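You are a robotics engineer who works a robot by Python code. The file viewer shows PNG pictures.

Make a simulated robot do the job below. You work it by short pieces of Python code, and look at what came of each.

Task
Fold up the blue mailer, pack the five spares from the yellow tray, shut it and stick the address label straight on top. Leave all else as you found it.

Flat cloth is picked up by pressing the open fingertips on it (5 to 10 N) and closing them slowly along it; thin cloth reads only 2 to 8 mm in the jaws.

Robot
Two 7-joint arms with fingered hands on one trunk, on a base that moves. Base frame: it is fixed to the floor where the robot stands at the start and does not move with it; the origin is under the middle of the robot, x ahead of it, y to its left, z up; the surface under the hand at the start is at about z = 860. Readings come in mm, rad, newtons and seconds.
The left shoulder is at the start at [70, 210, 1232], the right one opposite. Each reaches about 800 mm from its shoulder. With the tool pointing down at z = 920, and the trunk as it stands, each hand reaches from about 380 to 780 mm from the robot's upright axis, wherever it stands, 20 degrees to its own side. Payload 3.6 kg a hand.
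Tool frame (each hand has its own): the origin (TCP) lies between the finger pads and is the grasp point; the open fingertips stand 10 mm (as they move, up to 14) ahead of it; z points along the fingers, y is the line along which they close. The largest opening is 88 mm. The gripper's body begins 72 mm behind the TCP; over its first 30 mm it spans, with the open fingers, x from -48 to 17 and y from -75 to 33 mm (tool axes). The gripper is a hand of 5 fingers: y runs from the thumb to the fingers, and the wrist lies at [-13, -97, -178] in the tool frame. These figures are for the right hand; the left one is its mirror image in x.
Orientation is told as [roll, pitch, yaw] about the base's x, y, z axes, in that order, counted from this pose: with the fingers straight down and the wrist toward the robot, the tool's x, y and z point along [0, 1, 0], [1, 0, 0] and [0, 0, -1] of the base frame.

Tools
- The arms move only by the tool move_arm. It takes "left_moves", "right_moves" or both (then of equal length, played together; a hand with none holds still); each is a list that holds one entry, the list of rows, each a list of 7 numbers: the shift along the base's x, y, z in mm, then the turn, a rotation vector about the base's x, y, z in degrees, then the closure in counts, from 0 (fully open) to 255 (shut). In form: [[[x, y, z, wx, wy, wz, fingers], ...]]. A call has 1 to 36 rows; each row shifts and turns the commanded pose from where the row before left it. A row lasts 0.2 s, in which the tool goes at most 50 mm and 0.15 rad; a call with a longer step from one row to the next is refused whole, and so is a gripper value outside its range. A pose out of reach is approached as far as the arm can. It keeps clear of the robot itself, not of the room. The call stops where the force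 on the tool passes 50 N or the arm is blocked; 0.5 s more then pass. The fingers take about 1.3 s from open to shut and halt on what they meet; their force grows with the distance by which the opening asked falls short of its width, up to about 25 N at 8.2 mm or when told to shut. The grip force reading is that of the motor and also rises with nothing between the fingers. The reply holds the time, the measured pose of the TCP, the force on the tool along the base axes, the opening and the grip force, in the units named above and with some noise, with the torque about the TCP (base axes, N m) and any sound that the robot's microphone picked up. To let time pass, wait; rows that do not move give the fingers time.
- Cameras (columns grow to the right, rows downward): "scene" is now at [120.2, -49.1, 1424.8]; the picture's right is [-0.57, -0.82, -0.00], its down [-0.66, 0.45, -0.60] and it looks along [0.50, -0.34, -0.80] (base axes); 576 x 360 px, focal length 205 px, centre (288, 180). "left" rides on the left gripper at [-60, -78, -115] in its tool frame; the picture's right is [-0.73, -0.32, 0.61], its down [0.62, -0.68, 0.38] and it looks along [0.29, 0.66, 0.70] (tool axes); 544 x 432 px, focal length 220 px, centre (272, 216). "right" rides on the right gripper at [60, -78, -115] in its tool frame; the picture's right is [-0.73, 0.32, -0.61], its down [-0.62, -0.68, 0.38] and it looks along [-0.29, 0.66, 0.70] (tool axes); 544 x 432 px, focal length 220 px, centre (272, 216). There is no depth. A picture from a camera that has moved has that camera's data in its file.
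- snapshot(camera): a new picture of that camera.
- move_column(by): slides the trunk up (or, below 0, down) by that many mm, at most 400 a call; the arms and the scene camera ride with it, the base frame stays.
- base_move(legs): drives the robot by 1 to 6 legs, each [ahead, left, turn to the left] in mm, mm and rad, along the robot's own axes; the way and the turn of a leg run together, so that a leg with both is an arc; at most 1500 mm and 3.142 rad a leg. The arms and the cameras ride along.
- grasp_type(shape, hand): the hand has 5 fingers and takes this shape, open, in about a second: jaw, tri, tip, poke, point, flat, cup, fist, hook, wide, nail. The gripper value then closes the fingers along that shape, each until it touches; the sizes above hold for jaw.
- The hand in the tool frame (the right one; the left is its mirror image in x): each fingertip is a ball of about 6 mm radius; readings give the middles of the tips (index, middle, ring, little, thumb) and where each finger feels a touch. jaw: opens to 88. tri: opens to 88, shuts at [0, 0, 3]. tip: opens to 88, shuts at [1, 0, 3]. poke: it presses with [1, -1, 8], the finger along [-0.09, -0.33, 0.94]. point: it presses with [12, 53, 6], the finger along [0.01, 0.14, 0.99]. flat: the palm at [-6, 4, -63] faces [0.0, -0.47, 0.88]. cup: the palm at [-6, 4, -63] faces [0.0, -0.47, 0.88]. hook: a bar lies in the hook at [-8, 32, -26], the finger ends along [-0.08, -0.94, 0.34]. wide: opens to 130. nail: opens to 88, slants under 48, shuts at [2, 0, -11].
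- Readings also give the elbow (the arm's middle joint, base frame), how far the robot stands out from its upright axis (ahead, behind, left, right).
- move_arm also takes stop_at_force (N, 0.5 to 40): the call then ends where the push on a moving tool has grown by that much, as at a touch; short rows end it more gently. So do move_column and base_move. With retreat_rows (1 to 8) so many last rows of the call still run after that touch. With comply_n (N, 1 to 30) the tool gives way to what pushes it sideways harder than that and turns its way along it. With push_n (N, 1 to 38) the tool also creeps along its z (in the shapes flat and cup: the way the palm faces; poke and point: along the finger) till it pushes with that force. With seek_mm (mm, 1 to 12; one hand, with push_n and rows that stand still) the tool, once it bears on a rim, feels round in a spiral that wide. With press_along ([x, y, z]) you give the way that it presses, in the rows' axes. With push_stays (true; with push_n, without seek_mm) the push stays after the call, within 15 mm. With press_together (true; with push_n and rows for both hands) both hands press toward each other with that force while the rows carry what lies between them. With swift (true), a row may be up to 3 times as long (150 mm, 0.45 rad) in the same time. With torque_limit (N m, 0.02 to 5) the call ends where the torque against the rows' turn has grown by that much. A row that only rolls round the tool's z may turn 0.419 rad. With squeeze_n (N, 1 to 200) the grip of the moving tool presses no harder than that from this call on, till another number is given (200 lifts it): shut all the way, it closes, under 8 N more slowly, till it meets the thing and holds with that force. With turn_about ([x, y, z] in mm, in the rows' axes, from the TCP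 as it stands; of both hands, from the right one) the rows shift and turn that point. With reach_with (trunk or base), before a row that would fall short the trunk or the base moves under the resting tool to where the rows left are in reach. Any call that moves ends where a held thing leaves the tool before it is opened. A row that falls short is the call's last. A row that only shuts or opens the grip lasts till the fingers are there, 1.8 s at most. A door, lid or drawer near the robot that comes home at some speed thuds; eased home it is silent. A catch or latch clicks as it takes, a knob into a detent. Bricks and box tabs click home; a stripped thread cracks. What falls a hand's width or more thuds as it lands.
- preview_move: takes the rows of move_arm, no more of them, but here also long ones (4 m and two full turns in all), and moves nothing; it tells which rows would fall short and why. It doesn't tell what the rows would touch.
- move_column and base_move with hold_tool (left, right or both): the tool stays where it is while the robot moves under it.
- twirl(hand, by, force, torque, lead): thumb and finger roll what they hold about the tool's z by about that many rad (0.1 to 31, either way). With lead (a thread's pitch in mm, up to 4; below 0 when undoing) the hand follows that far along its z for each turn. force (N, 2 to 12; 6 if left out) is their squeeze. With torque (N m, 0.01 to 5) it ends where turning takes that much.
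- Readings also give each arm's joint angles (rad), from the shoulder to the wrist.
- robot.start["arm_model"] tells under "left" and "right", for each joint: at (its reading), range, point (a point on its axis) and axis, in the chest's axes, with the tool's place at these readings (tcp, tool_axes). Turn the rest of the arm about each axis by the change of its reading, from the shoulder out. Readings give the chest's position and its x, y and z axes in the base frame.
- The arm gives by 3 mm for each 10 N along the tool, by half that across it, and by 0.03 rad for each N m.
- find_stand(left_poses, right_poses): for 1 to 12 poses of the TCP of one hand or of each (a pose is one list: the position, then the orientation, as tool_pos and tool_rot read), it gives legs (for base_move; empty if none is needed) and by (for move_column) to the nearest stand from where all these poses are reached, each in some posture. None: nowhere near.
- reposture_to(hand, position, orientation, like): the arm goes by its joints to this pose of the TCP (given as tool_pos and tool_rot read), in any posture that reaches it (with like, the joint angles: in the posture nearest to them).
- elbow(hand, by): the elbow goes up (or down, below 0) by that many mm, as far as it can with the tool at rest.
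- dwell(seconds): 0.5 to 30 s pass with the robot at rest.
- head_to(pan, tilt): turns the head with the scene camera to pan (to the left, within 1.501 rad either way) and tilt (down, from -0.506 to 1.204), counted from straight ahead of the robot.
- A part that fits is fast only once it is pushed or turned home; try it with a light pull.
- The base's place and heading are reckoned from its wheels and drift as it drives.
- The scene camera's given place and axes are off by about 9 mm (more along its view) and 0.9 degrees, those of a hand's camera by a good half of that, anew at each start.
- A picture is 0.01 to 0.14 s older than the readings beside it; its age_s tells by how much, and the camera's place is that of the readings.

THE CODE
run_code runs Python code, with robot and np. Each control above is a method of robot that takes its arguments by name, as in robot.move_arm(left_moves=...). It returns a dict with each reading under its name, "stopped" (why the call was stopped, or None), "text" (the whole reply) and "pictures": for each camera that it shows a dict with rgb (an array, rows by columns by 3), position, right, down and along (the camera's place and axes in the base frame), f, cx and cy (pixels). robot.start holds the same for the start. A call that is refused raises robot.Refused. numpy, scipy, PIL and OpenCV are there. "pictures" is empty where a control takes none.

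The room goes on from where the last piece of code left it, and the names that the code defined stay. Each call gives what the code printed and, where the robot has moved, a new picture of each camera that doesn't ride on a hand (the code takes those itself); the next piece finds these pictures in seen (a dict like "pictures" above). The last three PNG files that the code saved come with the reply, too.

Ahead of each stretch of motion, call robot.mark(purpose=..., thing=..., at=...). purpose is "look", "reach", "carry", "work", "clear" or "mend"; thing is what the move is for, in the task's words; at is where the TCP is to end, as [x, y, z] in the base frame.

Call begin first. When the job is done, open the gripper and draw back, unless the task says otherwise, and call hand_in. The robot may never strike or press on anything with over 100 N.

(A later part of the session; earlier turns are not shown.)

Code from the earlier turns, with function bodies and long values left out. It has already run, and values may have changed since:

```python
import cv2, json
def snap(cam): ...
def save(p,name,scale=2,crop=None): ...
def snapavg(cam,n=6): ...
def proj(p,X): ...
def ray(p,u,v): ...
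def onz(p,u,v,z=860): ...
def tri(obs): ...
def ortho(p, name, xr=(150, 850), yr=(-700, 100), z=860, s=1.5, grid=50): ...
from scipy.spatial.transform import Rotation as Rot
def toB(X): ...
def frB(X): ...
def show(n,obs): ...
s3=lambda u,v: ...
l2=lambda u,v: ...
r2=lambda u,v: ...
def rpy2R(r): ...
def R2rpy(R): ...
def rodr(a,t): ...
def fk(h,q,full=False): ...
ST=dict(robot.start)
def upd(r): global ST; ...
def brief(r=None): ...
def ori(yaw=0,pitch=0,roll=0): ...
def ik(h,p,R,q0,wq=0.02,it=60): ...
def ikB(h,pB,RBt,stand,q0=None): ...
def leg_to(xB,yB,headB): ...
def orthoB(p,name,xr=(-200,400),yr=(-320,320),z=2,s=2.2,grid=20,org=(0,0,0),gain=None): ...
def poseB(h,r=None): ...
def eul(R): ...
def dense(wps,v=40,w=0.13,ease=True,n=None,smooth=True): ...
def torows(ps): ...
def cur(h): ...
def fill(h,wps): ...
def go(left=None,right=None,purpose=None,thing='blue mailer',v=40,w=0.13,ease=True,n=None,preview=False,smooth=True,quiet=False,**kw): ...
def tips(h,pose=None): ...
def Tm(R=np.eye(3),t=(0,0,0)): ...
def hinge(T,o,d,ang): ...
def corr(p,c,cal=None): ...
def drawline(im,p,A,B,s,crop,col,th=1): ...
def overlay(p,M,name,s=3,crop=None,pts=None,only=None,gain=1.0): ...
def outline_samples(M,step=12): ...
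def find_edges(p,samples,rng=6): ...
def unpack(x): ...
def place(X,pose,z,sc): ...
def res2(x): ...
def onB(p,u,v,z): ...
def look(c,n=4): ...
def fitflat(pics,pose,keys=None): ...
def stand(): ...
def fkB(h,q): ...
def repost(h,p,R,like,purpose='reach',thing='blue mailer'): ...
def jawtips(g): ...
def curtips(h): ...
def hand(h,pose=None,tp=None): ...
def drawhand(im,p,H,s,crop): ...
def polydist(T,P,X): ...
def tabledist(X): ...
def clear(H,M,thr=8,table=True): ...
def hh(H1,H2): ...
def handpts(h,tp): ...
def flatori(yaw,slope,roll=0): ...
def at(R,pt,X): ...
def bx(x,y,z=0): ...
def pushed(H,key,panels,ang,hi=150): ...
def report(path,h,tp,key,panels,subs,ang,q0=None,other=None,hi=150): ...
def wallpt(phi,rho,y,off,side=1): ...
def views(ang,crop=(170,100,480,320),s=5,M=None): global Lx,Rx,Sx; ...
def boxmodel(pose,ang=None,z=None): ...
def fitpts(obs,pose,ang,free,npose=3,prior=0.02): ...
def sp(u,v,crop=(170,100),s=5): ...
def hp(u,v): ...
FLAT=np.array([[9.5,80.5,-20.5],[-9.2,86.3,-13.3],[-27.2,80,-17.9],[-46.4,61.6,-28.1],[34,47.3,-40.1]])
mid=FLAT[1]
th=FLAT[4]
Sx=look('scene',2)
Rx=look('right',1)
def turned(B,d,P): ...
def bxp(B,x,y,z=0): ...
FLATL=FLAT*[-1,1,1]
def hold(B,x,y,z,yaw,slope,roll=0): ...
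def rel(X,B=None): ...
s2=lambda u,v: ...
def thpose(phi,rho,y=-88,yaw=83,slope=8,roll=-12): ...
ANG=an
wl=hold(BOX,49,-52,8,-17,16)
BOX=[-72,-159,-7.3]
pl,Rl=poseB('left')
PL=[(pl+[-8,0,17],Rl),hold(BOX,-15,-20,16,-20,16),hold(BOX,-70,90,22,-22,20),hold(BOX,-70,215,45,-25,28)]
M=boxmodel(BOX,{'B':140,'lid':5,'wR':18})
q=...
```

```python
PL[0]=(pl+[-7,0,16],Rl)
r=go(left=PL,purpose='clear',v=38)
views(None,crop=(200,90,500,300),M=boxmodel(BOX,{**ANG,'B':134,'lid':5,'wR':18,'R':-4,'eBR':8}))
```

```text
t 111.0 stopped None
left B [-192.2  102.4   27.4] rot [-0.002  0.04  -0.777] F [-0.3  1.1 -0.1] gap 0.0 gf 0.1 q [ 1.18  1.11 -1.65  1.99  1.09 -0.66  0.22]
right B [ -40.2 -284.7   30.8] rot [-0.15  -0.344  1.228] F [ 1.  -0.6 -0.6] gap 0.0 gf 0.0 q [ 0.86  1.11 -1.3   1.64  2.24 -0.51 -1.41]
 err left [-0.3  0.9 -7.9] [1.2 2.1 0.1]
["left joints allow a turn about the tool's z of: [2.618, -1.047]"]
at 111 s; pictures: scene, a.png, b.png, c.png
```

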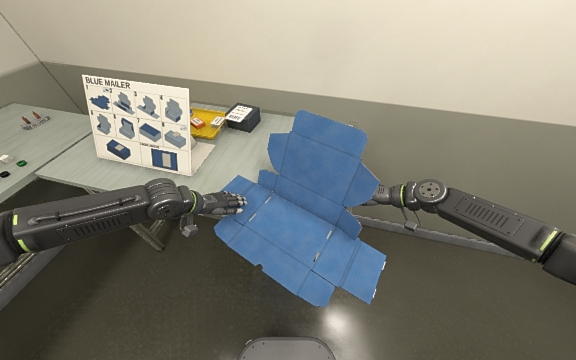

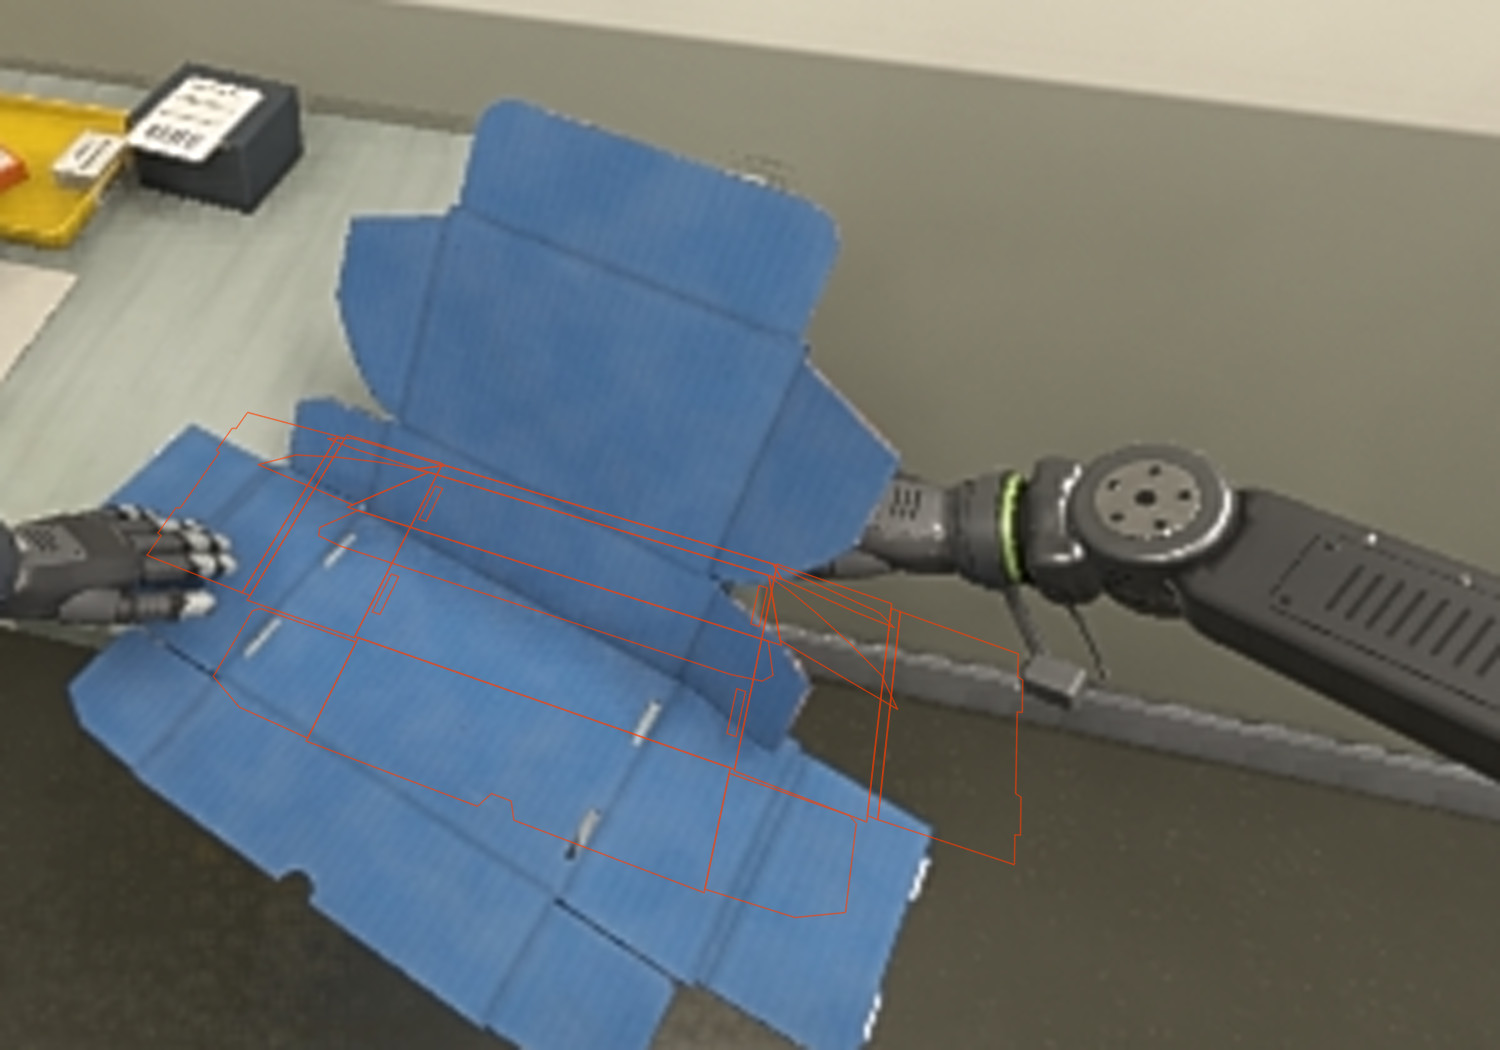

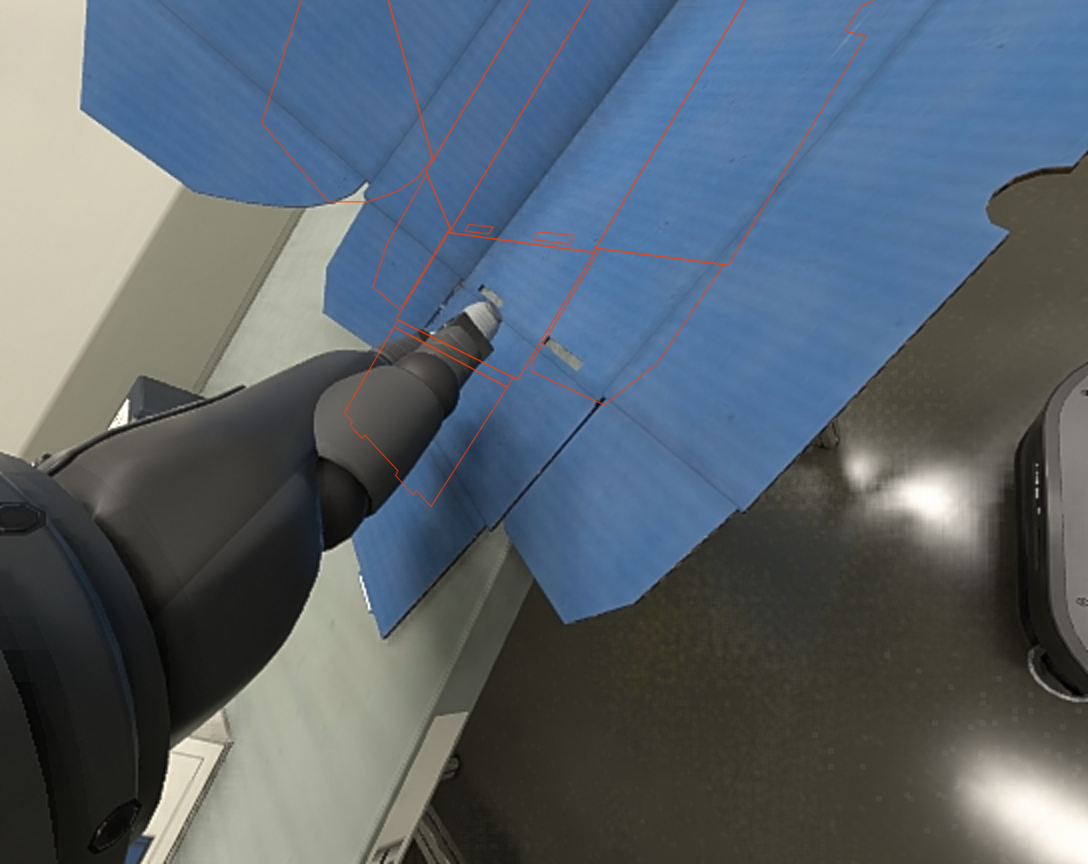

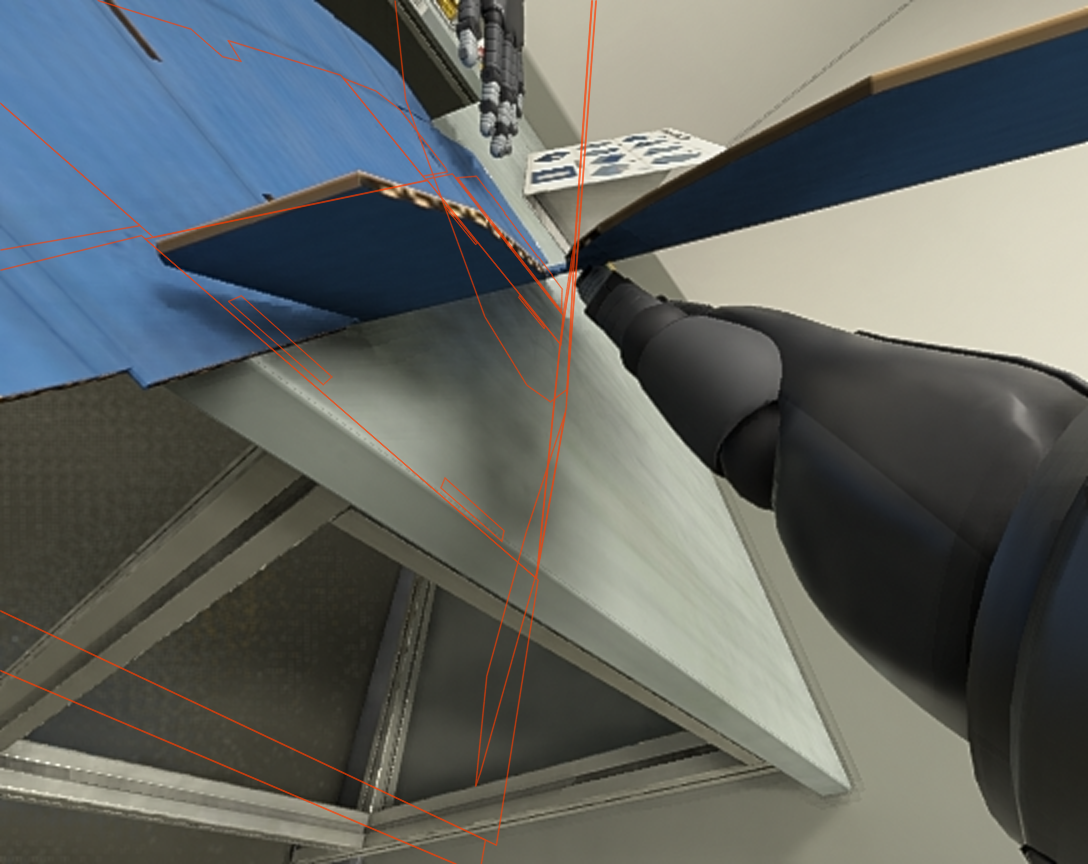

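```python
obs=[(Sx,'iR',1,s2(932,827)),(Sx,'iL',10,s2(191,424)),(Sx,'wL',5,s2(351,218)),(Sx,'wR',5,s2(900,464)),(Sx,'lid',1,s2(451,206)),(Sx,'base',(-41,-117),s2(583,832)),(Sx,'base',(41,-117),s2(648,722)),(Sx,'base',(-41,117),s2(263,637)),(Sx,'base',(41,117),s2(339,550)),(Sx,'eFL',3,s2(68,689)),(Sx,'F',1,s2(484,1026)),
(Lx,'base',(-78,120),hp(603,401)),(Lx,'iL',1,hp(385,638)),(Lx,'eFL',3,hp(565,623)),(Lx,'F',6,hp(745,511)),(Lx,'wL',5,hp(81,108)),(Lx,'eBL',3,hp(323,312)),(Lx,'lid',0,hp(367,181)),(Rx,'B',2,hp(547,270)),(Rx,'eBR',3,hp(359,172)),(Rx,'eBR',2,hp(156,244)),(Rx,'R',1,hp(145,385))]
po,an=fitpts(obs,[-150,-110,-20],{**ANG,'B':70},['B','lid','eBR','wR','R','iR'],3)
BOX=po[:3];ANG=an;M=boxmodel(BOX,an);print(clear(hand('right'),M,10),clear(hand('left'),M,30),M['base'][1].round(0))
def com(M):
    s=0;c=0
    for k,(T,P) in M.items():
        if k.startswith('slot'):continue
        V=((P-T[:3,3])@T[:3,:3])[:,:2];A=abs(cv2.contourArea(np.float32(V)));s+=A;c=c+A*P.mean(0)
    return c/s
print(com(M).round(0),com(boxmodel(BOX,{**an,'B':95})).round(0))
overlay(Sx,M,'a.png',5,(200,90,500,320));
```

```text
pose [-146.1  -94.5  -19.7    0.     0.     0. ] {'B': 66.5, 'lid': 0.2, 'eBR': 20.2, 'wR': 19.3, 'iR': 2.1, 'R': -0.4} res [0.8 0.6 0.8 0.5 0.3 0.7 0.3 0.6 0.5 0.6 0.6 2.8 0.8 1.7 0.8 0.3 1.  2.8
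 3.3 0.8 1.  0.2]
{'B': ('thumb', 5), 'eBR': ('thumb', 7), 'lid': ('thumb', 5), 'wR': ('thumb', 3)} {} [[ -33.   -7.    4.]
 [-114. -234.    4.]
 [-259. -182.    4.]
 [-178.   45.    4.]]
[-109. -108.   58.] [-135.  -98.   62.]
at 111 s; pictures: a.png
```

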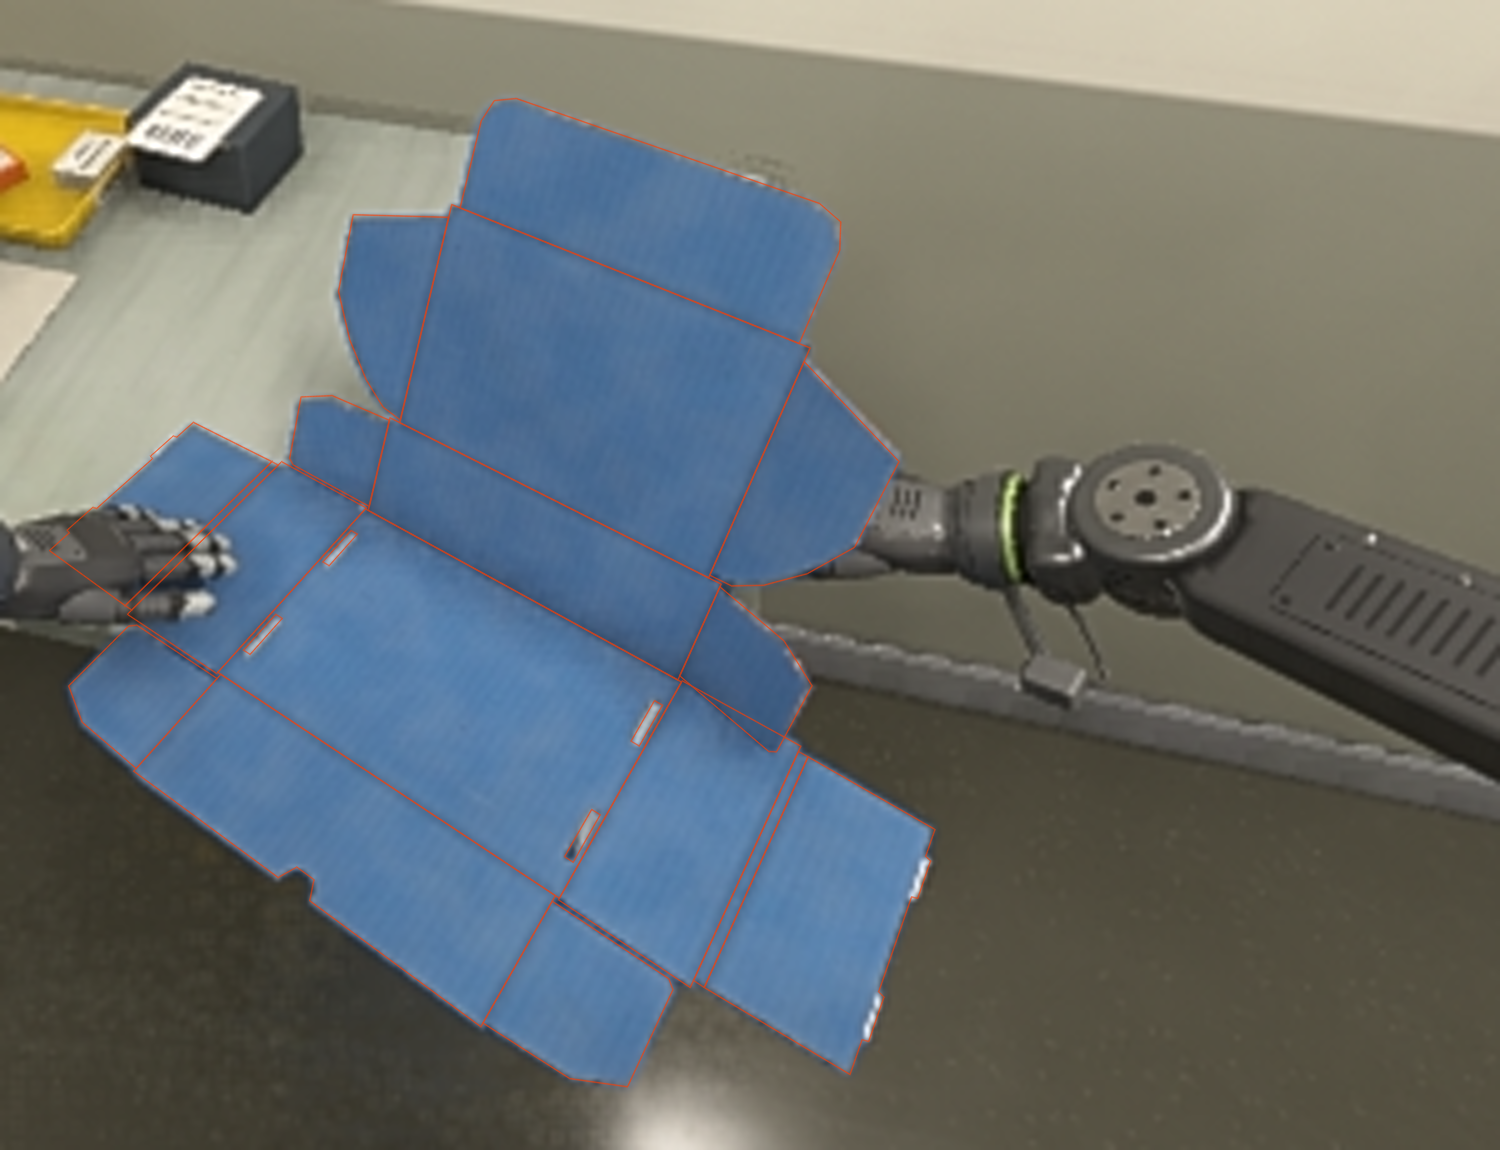

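```python
def simpush(B,c,dP,g=(39,0),rg=140,n=60):
    B=np.array(B,float);out=[]
    for i in range(n):
        Rz=Rot.from_euler('z',B[2],degrees=True).as_matrix()[:2,:2];v=Rz.T@(np.array(dP)/n);p=np.array(c)-g
        A=np.eye(2)+np.outer([-p[1],p[0]],[-p[1],p[0]])/rg**2;f=np.linalg.solve(A,v);w=(p[0]*f[1]-p[1]*f[0])/rg**2
        G=B[:2]+Rz@g+Rz@f;B[2]+=np.degrees(w);B[:2]=G-Rot.from_euler('z',B[2],degrees=True).as_matrix()[:2,:2]@g;out.append(np.degrees(np.arctan2(f[1],f[0])))
    return B.round(0),round(out[0]),round(out[-1])
for cy in(-70,-85):
  for dP in[(160,20),(160,45)]:
    print(cy,dP,[simpush(BOX,(76,cy),dP,rg=rg) for rg in(110,150)])
Bt=[-40,-85,15];print(bxp(BOX,76,-85),bxp(Bt,76,-85),boxmodel(Bt)['iL'][1][1],boxmodel(Bt)['F'][1][[1,6]],boxmodel(Bt)['iR'][1][[1,10]])
```

```text
-70 (160, 20) [(array([ -31., -121.,   17.]), 26, -21), (array([ -20., -103.,    5.]), 27, -3)]
-70 (160, 45) [(array([ -33., -100.,   20.]), 39, -15), (array([-21., -80.,   6.]), 37, 5)]
-85 (160, 20) [(array([ -43., -125.,   19.]), 29, -27), (array([ -29., -105.,    7.]), 28, -7)]
-85 (160, 45) [(array([ -45., -104.,   22.]), 43, -20), (array([-31., -82.,   8.]), 40, 2)]
[-103.14533577 -200.18014981    3.8       ] [  55.40998163 -147.43344781    3.8       ] [-179.96439531  163.68509911    3.8       ] [[-155.78304166 -238.2396789     3.8       ]
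 [-216.89089486  -10.18206603    3.8       ]] [[  99.96439531 -333.68509911    3.8       ]
 [ -36.87017241 -370.34981103    3.8       ]]
at 111 s; pictures: none, as the robot has not moved
```

```python
pr,Rr=poseB('right')
PR=[(pr+[25,-40,5],Rr),at(flatori(75,12,-10),th,(25,-375,95))]
PL=[hold(BOX,0,40,45,-15,26),hold(BOX,62,-82,9,-8,25)]
print([clear(hand('left',d,FLAT),M,5,False) for d in dense(fill('left',PL))],[clear(hand('right',d,FLAT),M,5,False) for d in dense(fill('right',PR))])
D=go(left=PL,right=PR,preview=True)
r=go(left=PL,right=PR,purpose='mend')
c0=bxp(BOX,74,-82,8);print(c0)
r=go(left=[at(flatori(-24,25),FLATL[1],c0),at(flatori(-18,25),FLATL[1],c0+[45,0,0]),at(flatori(-10,25),FLATL[1],c0+[90,12,0])],purpose='mend',v=18)
views(None,crop=(170,70,470,300))
```

```text
[{}, {}, {}, {}, {}, {}, {}, {}, {}, {'base': ('middle', 4)}] [{'lid': ('thumb', 4), 'wR': ('thumb', 2)}, {}, {}, {}, {}, {}, {}, {}]
9 rows; every row is in reach
left fingertips at the last pose, as now bent (base frame): [[188.0, -550.0, 880.0], [206.0, -541.0, 876.0], [212.0, -522.0, 880.0], [209.0, -495.0, 890.0], [145.0, -546.0, 897.0]]
right fingertips at the last pose, as now bent (base frame): [[341.0, -723.0, 951.0], [362.0, -723.0, 953.0], [375.0, -738.0, 957.0], [382.0, -765.0, 962.0], [302.0, -747.0, 955.0]]
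t 114.1 stopped None
left B [-196.  -161.4   -4.2] rot [ 0.002 -0.055 -0.696] F [ 0.6  0.1 -0.8] gap 0.0 gf 0.1 q [ 0.9   0.42 -1.6   1.99  0.31 -1.13  1.  ]
right B [  59.2 -417.5   49.6] rot [-0.173 -0.278  1.18 ] F [-0.  -0.8  0.3] gap 0.0 gf 0.1 q [ 0.96  1.04 -1.18  1.06  2.36 -0.95 -1.67]
 err left [-0.8 -0.3  0.9] [ 0.1 -0.1  0.1]
 err right [ 0.7  0.6 -0.4] [0.3 0.2 0.1]
["left joints allow a turn about the tool's z of: [0.873, -0.349]", "right joints allow a turn about the tool's z of: [0.698, -0.524]"]
[-104.01812538 -196.68183045   11.8       ]
t 116.3 stopped None
left B [ -99.1 -177.8   -7.1] rot [ 0.003 -0.051 -0.39 ] F [0.2 0.9 0.4] gap 0.0 gf 0.1 q [ 0.92  0.18 -1.48  1.61  0.31 -1.2   1.11]
right B [  59.2 -417.6   49.6] rot [-0.173 -0.278  1.18 ] F [ 0.3 -0.3 -1. ] gap 0.0 gf 0.2 q [ 0.96  1.04 -1.18  1.07  2.36 -0.95 -1.66]
 err left [ 0.7  1.1 -1. ] [ 0.2  0.1 -0. ]
['left_touch: [-, [10.7, 96.3, -15.5], -, -, -]', "left joints allow a turn about the tool's z of: [2.094, -0.349]"]
at 116 s; pictures: scene, a.png, b.png, c.png
```

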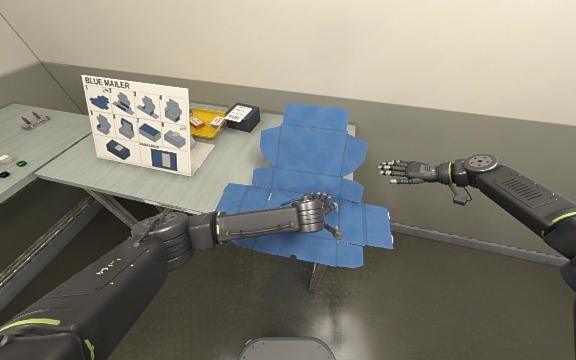

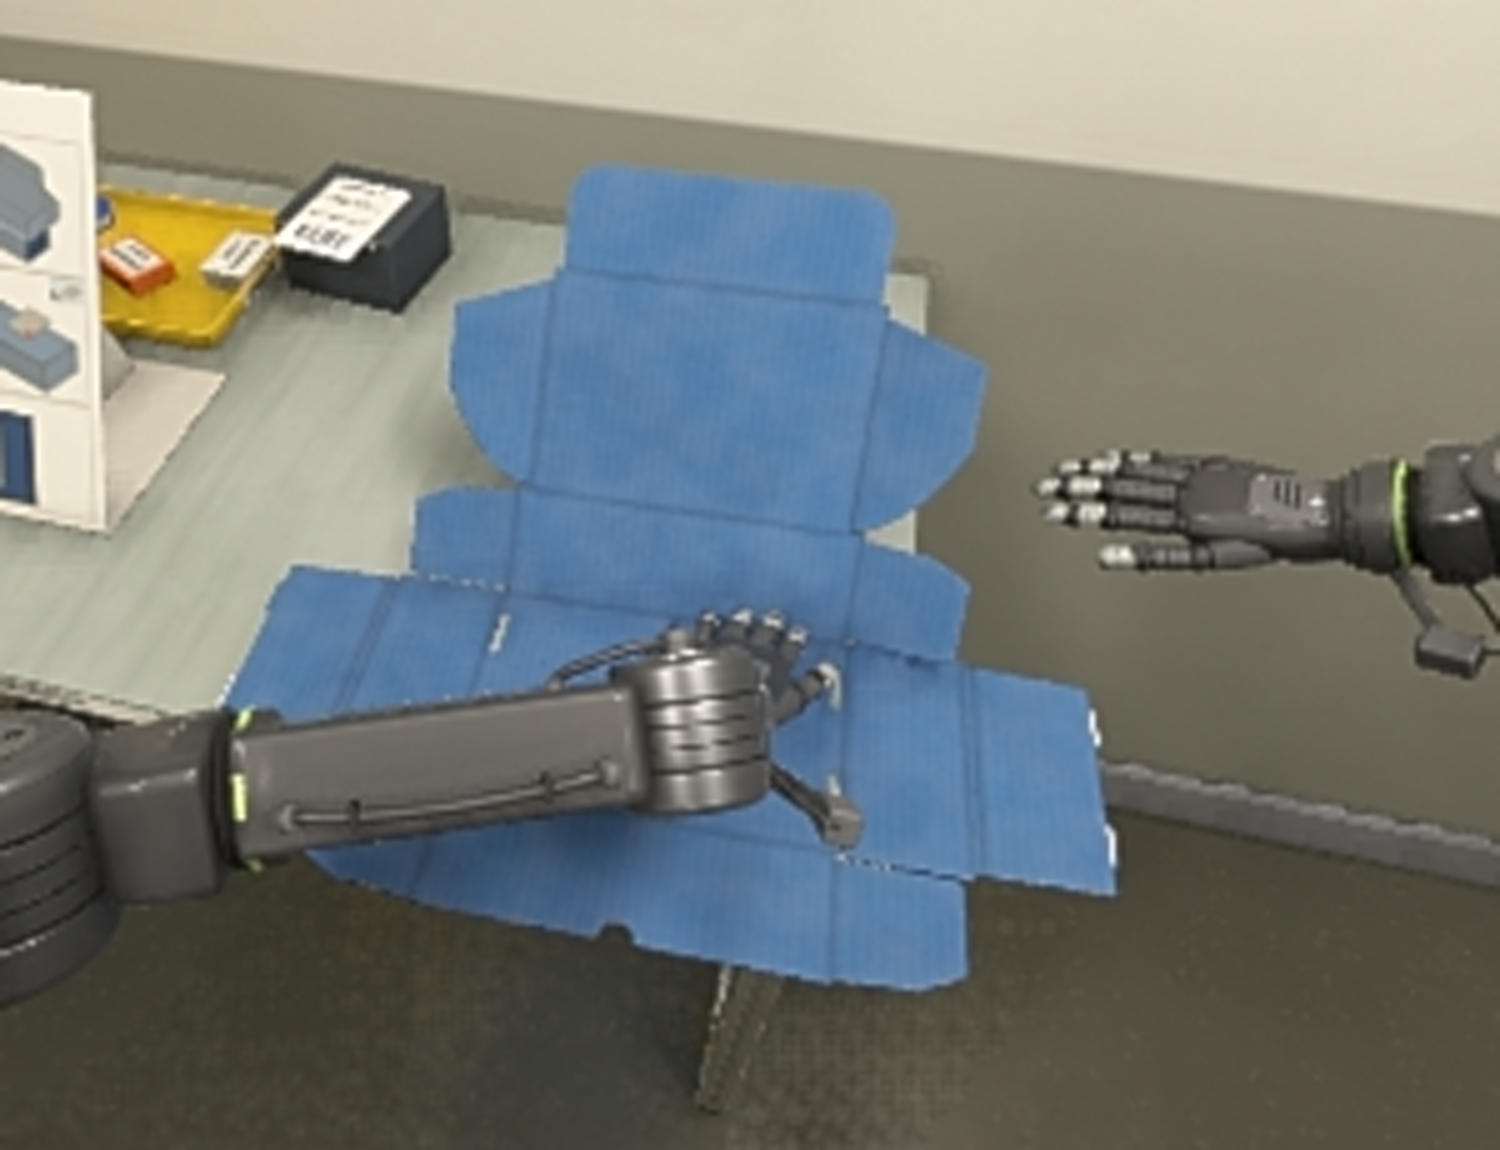

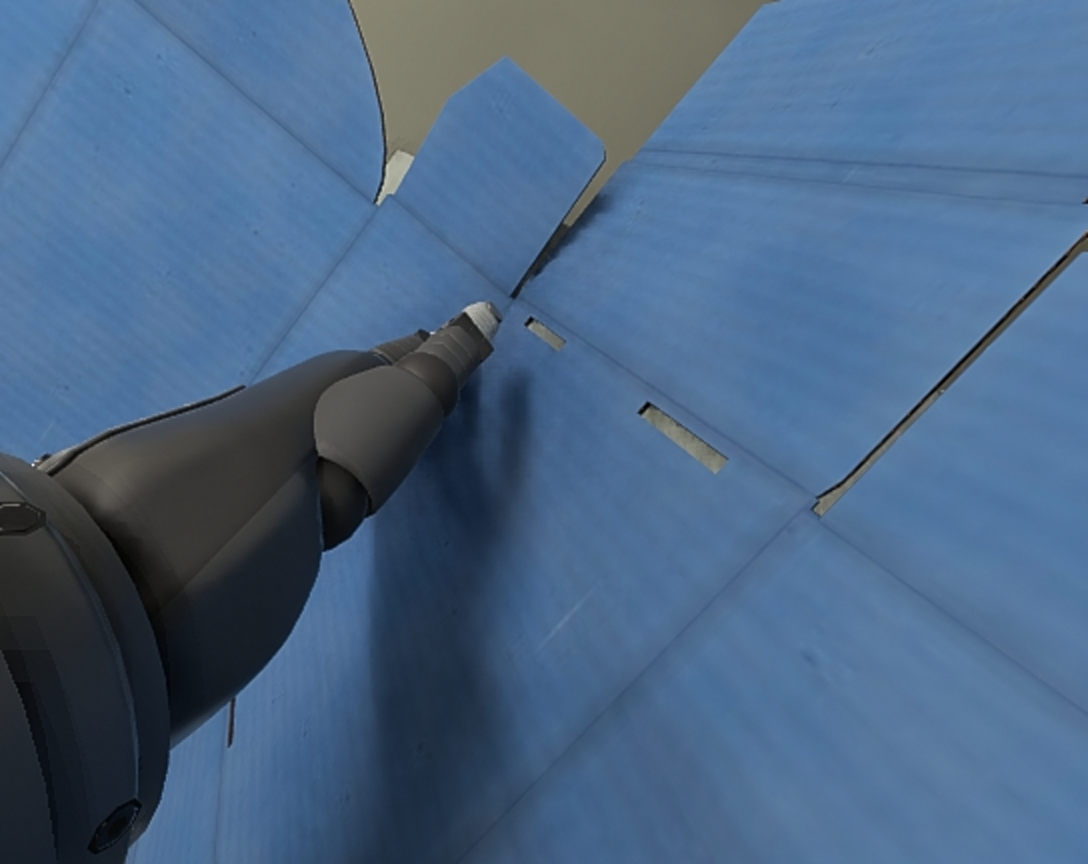

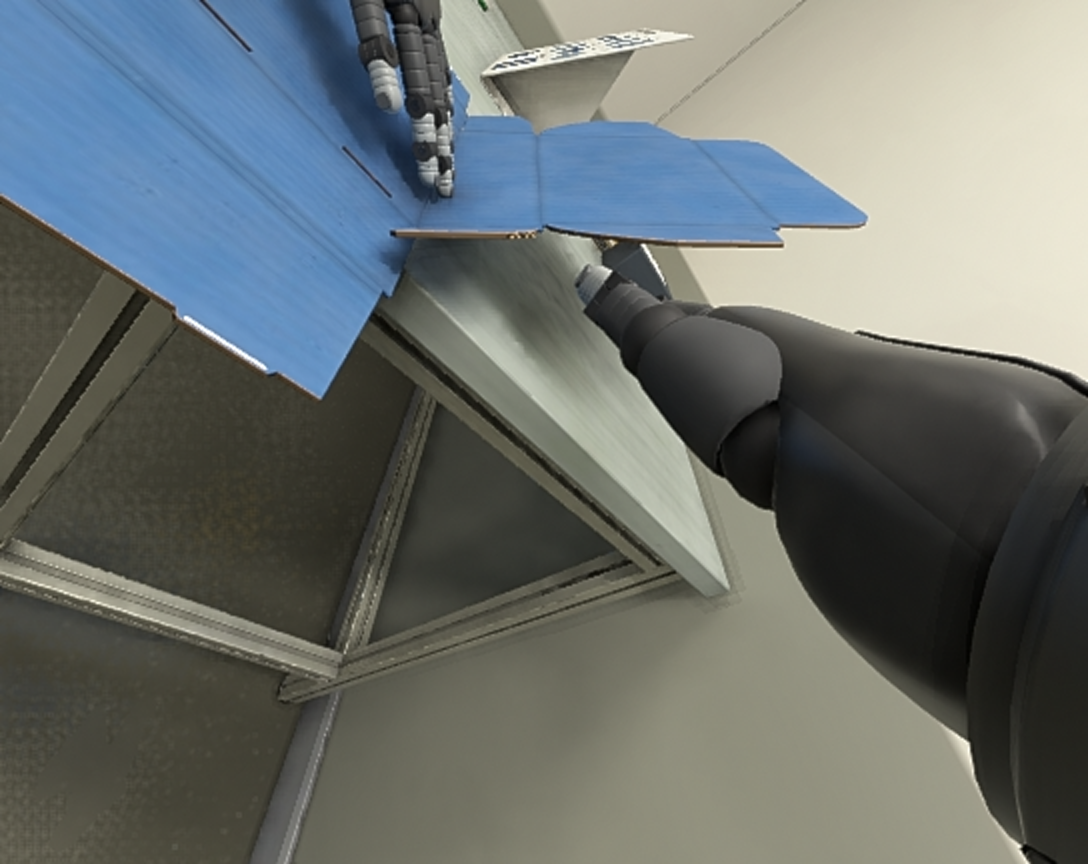

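```python
c3=(170,70);s3=lambda u,v:sp(u,v,c3)
obs=[(Sx,'iR',1,s3(1088,691)),(Sx,'iR',10,s3(1116,896)),(Sx,'iL',10,s3(293,566)),(Sx,'wL',5,s3(456,304)),(Sx,'wR',5,s3(987,368)),(Sx,'lid',1,s3(556,268)),(Sx,'lid',2,s3(890,306)),(Sx,'base',(41,117),s3(500,633)),(Sx,'eFR',3,s3(967,975)),
(Lx,'base',(-78,-120),hp(815,513)),(Lx,'base',(78,-120),hp(512,297)),(Lx,'base',(-57,-114),hp(716,473)),(Lx,'base',(-25,-114),hp(638,413)),(Lx,'B',2,hp(391,195)),(Lx,'eBR',3,hp(506,57)),(Rx,'iR',1,hp(320,399)),(Rx,'lid',2,hp(783,226)),(Rx,'wR',5,hp(783,243))]
po,an=fitpts(obs,[-95,-115,3],ANG,['B','lid','eBR','wR'],3)
BOX=po[:3];ANG=an;c=rel(tips('left'))[1];print(c)
for dP in[(62,10),(65,25),(70,35)]:print(dP,[simpush(BOX,(76,c[1]),dP,rg=rg) for rg in(110,140)])
```

```text
pose [ -90.9 -119.3    2.7    0.     0.     0. ] {'B': 50.0, 'lid': 1.9, 'eBR': 20.2, 'wR': 13.6, 'iR': 2.1, 'R': -0.4} res [0.2 0.4 0.4 0.4 0.7 0.2 0.5 0.5 1.2 4.5 3.1 0.6 1.2 1.  0.5 3.1 1.4 0.7]
[ 77.37163687 -69.42620017  10.07168886]
(62, 10) [(array([ -42., -130.,   16.]), -3, -19), (array([ -39., -124.,   13.]), 1, -11)]
(65, 25) [(array([ -41., -119.,   19.]), 13, -8), (array([ -38., -112.,   14.]), 15, 1)]
(70, 35) [(array([ -38., -113.,   21.]), 22, -4), (array([ -34., -104.,   16.]), 23, 6)]
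at 116 s; pictures: none, as the robot has not moved
```

```python
c0=tips('left')[1].copy();c0[2]=12.5
r=go(left=[at(flatori(-5,25),FLATL[1],c0+[32,9,0]),at(flatori(0,25),FLATL[1],c0+[63,24,0])],purpose='mend',v=18)
views(None,crop=(170,70,470,300),M=boxmodel([-41,-117,16],ANG))
```

```text
t 118.1 stopped None
left B [ -31.9 -170.6   -5.8] rot [ 0.003 -0.056 -0.214] F [ 0.7 -0.5 -0.8] gap 0.0 gf 0.1 q [ 0.97  0.04 -1.43  1.3   0.33 -1.16  1.15]
right B [  59.3 -417.5   49.6] rot [-0.173 -0.278  1.18 ] F [-1.1 -0.3 -0.1] gap 0.0 gf 0.1 q [ 0.96  1.04 -1.18  1.07  2.36 -0.95 -1.66]
 err left [ 0.9 -0.5 -0.4] [ 0.2 -0.1  0. ]
["left joints allow a turn about the tool's z of: [1.745, -0.873]"]
at 118 s; pictures: scene, a.png, b.png, c.png
```

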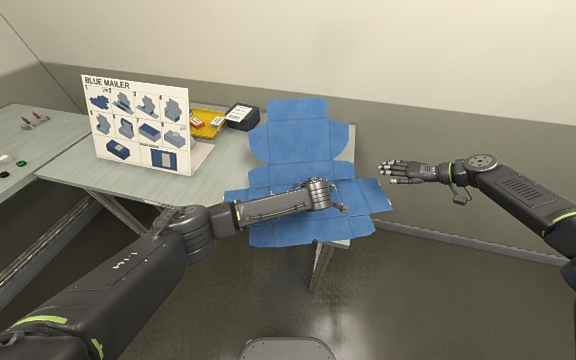

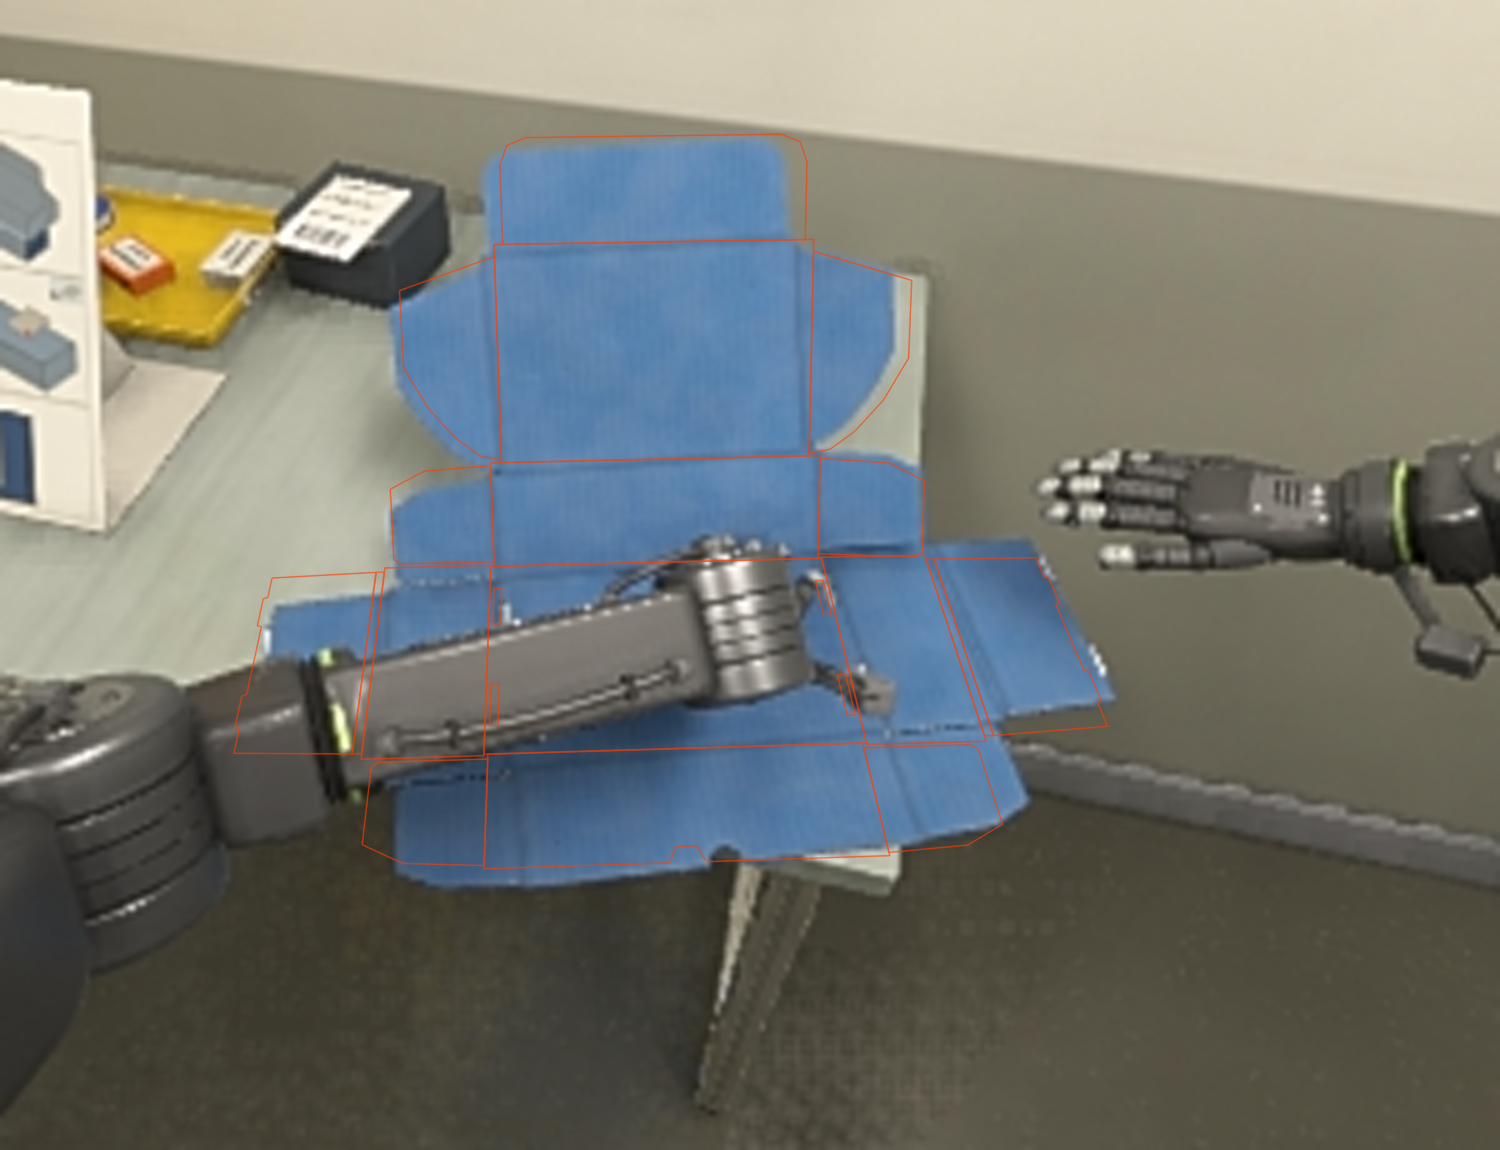

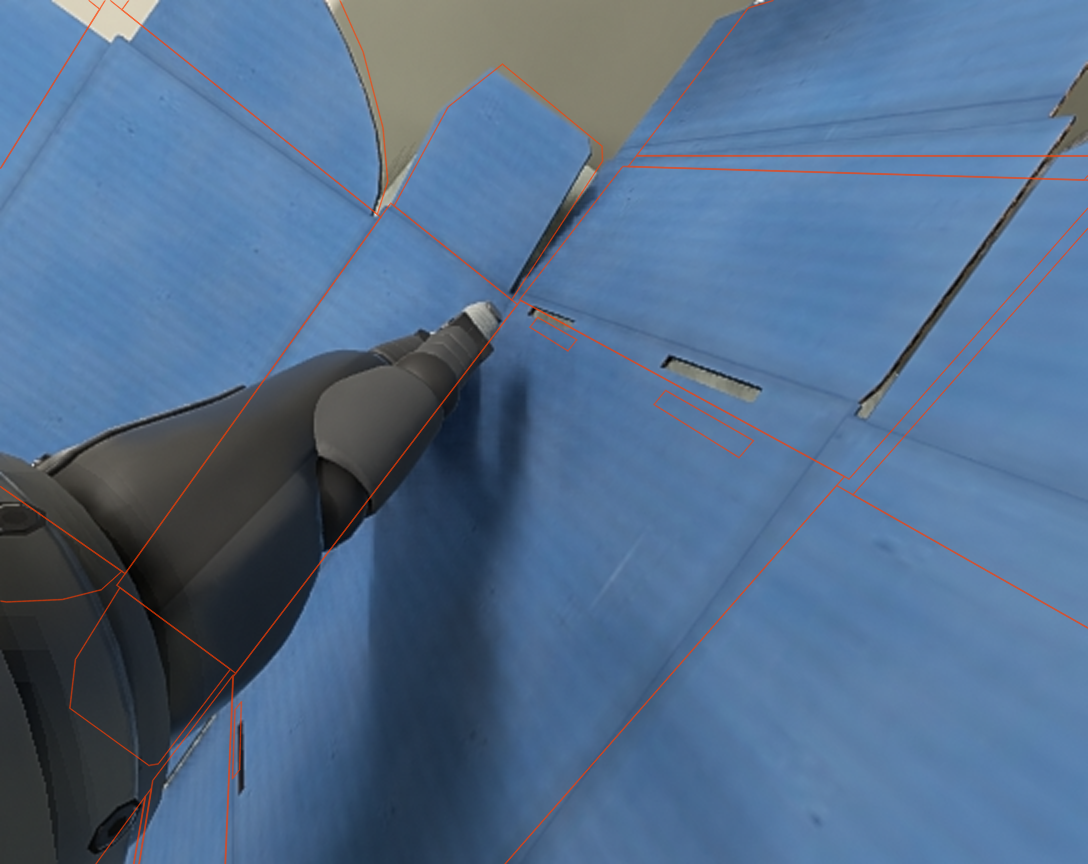

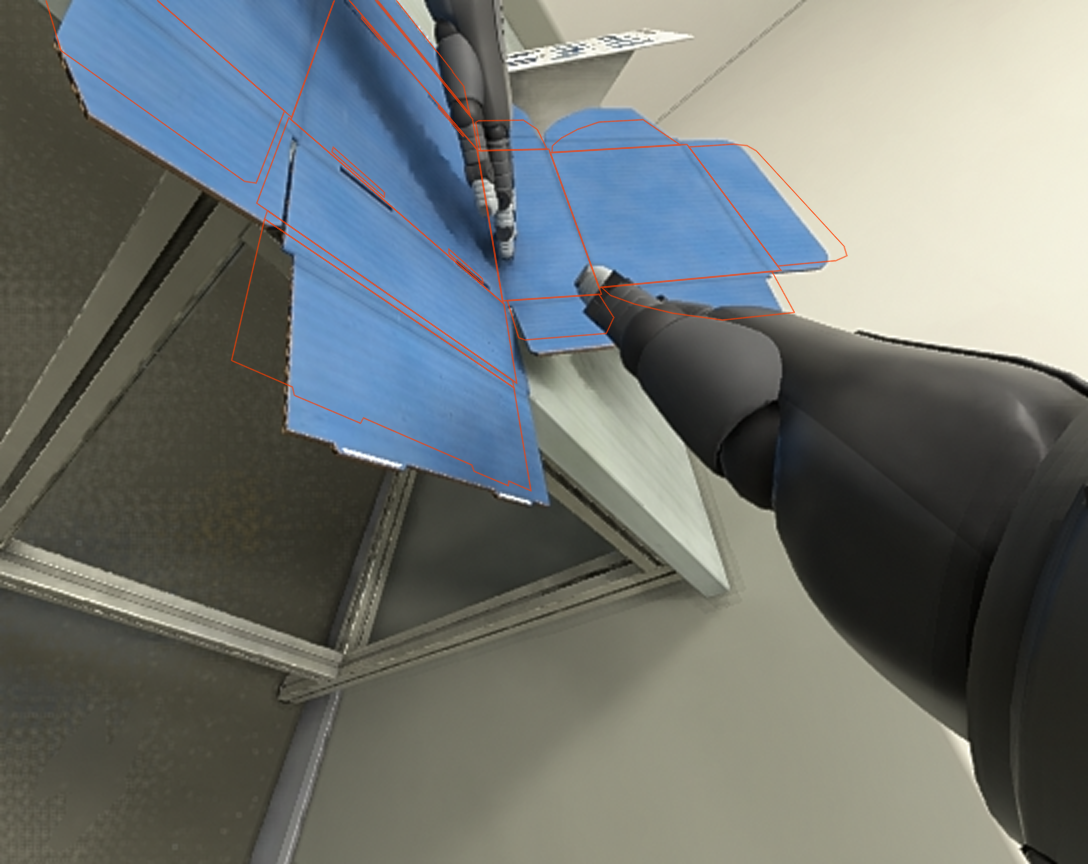

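```python
obs=[(Sx,'iR',1,s3(1031,538)),(Sx,'iR',10,s3(1117,696)),(Sx,'iL',10,s3(274,605)),(Sx,'wL',5,s3(389,313)),(Sx,'wR',5,s3(893,276)),(Sx,'eFR',3,s3(1029,799)),(Sx,'eFL',3,s3(395,868)),
(Lx,'base',(-78,-120),hp(857,415)),(Lx,'base',(78,-120),hp(511,293)),(Lx,'base',(-57,-114),hp(753,403)),(Lx,'base',(-25,-114),hp(662,367)),(Lx,'lid',2,hp(114,40)),(Lx,'eBR',3,hp(496,70)),(Lx,'R',2,hp(1075,117)),(Rx,'iR',1,hp(549,504)),(Rx,'iR',10,hp(287,431)),(Rx,'eFR',3,hp(88,115)),(Rx,'lid',2,hp(774,273))]
po,an=fitpts(obs,[-41,-120,20],ANG,['B','lid','eBR','wR'],3)
BOX=po[:3];ANG=an;M=boxmodel(BOX,ANG)
holdR=at(flatori(BOX[2]+10,70),mid,bx(17,35,5));HR=hand('right',holdR,FLAT)
print(ikB('right',*holdR,stand(),ST['right_joint angles']),clear(HR,M,15),[(a,clear(HR,{k:v for k,v in boxmodel(BOX,{'F':a}).items() if k in('F','eFL','eFR')},12,False)) for a in(130,150,160,170,178)])
def lF(phi,rho,off,yaw=-30,slope=18,y=40): return at(flatori(BOX[2]+yaw,slope),FLATL[1],wallpt(phi,rho,y,off,-1))
pathF=[at(flatori(BOX[2]-30,16),FLATL[1],bx(-175,52,-12)),lF(0,58,17,slope=14),lF(20,60,12,slope=14),lF(45,62,8,slope=14),lF(70,62,7,slope=16),lF(95,62,7,slope=18),lF(120,62,7,slope=22),lF(145,62,6,slope=26),lF(172,60,5,slope=28)]
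report(pathF,'left',FLAT,'F',['F'],['eFL'],ANG,other=HR,hi=179)
```

```text
pose [ -41.8 -127.3   20.8    0.     0.     0. ] {'B': 51.2, 'lid': -2.7, 'eBR': 16.6, 'wR': 4.9, 'iR': 2.1, 'R': -0.4} res [0.1 0.7 0.7 1.  0.6 0.9 1.4 0.8 2.9 1.5 1.5 4.  0.  1.2 2.2 3.4 1.4 1.2]
(array([ 1.65459285,  0.20807561, -2.11754987,  1.30885649,  1.87421759,
       -1.15178557,  0.69362579]), np.float64(2.898457019905882e-13), np.float64(6.652581886625823e-16), np.float64(0.24193443400425485)) {'base': ('middle', -1), 'table': ('middle', 1)} [(130, {}), (150, {'F': ('thumb', 9)}), (160, {}), (170, {'F': ('index', 11)}), (178, {})]
[-306. -137.  -39.] None {'eFL': None} {} ik 0 0.28 {'base': ('middle', -1)} (169, 'ring', 'thumb')
[-263. -134.  -47.] (np.float64(6.0), 'F', 'little', [79.0, -92.0, -7.0]) {'eFL': None} {} ik 0 0.39 {'base': ('middle', -1)} (135, 'ring', 'thumb')
[-265. -135.  -21.] (np.float64(23.0), 'F', 'ring', [73.0, -66.0, -8.0]) {'eFL': None} {} ik 0 0.3 {'base': ('middle', -1)} (128, 'ring', 'thumb')
[-255. -131.    8.] (np.float64(48.0), 'F', 'ring', [62.0, -59.0, -7.0]) {'eFL': None} {} ik 0 0.24 {'base': ('middle', -1)} (109, 'ring', 'thumb')
[-236. -123.   29.] (np.float64(73.0), 'F', 'ring', [64.0, -59.0, -7.0]) {'eFL': None} {} ik 0 0.2 {'base': ('middle', -1)} (82, 'ring', 'thumb')
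[-212. -114.   38.] (np.float64(97.0), 'F', 'ring', [65.0, -59.0, -7.0]) {'eFL': None} {} ik 0 0.11 {'base': ('middle', -1)} (56, 'ring', 'thumb')
[-189. -104.   39.] (np.float64(121.0), 'F', 'ring', [67.0, -59.0, -7.0]) {'eFL': None} {} ik 0 0.01 {'base': ('middle', -1)} (32, 'ring', 'thumb')
[-170.  -96.   28.] (np.float64(146.0), 'F', 'middle', [62.0, -40.0, -7.0]) {'eFL': None} {} ik 4 0.0 {'base': ('middle', -1), 'F': ('thumb', 9)} (18, 'ring', 'thumb')
[-159.  -92.    4.] (np.float64(174.0), 'F', 'middle', [60.0, -40.0, -7.0]) {'eFL': None} {'base': ('middle', 8)} ik 1 0.0 {'base': ('middle', -1), 'F': ('index', 11)} (17, 'ring', 'index')
at 118 s; pictures: none, as the robot has not moved
```

```python
import inspect
print(BOX, ANG)
views(ANG)
```

```text
[-41.84709972318101, -127.25548792882518, 20.803616060843854] {'B': 51.16309338671798, 'lid': -2.7255233007783723, 'eBR': 16.57544150051114, 'wR': 4.903894943260542, 'iR': 2.090515738918339, 'R': -0.3645323284621669}
at 118 s; pictures: a.png, b.png, c.png
```

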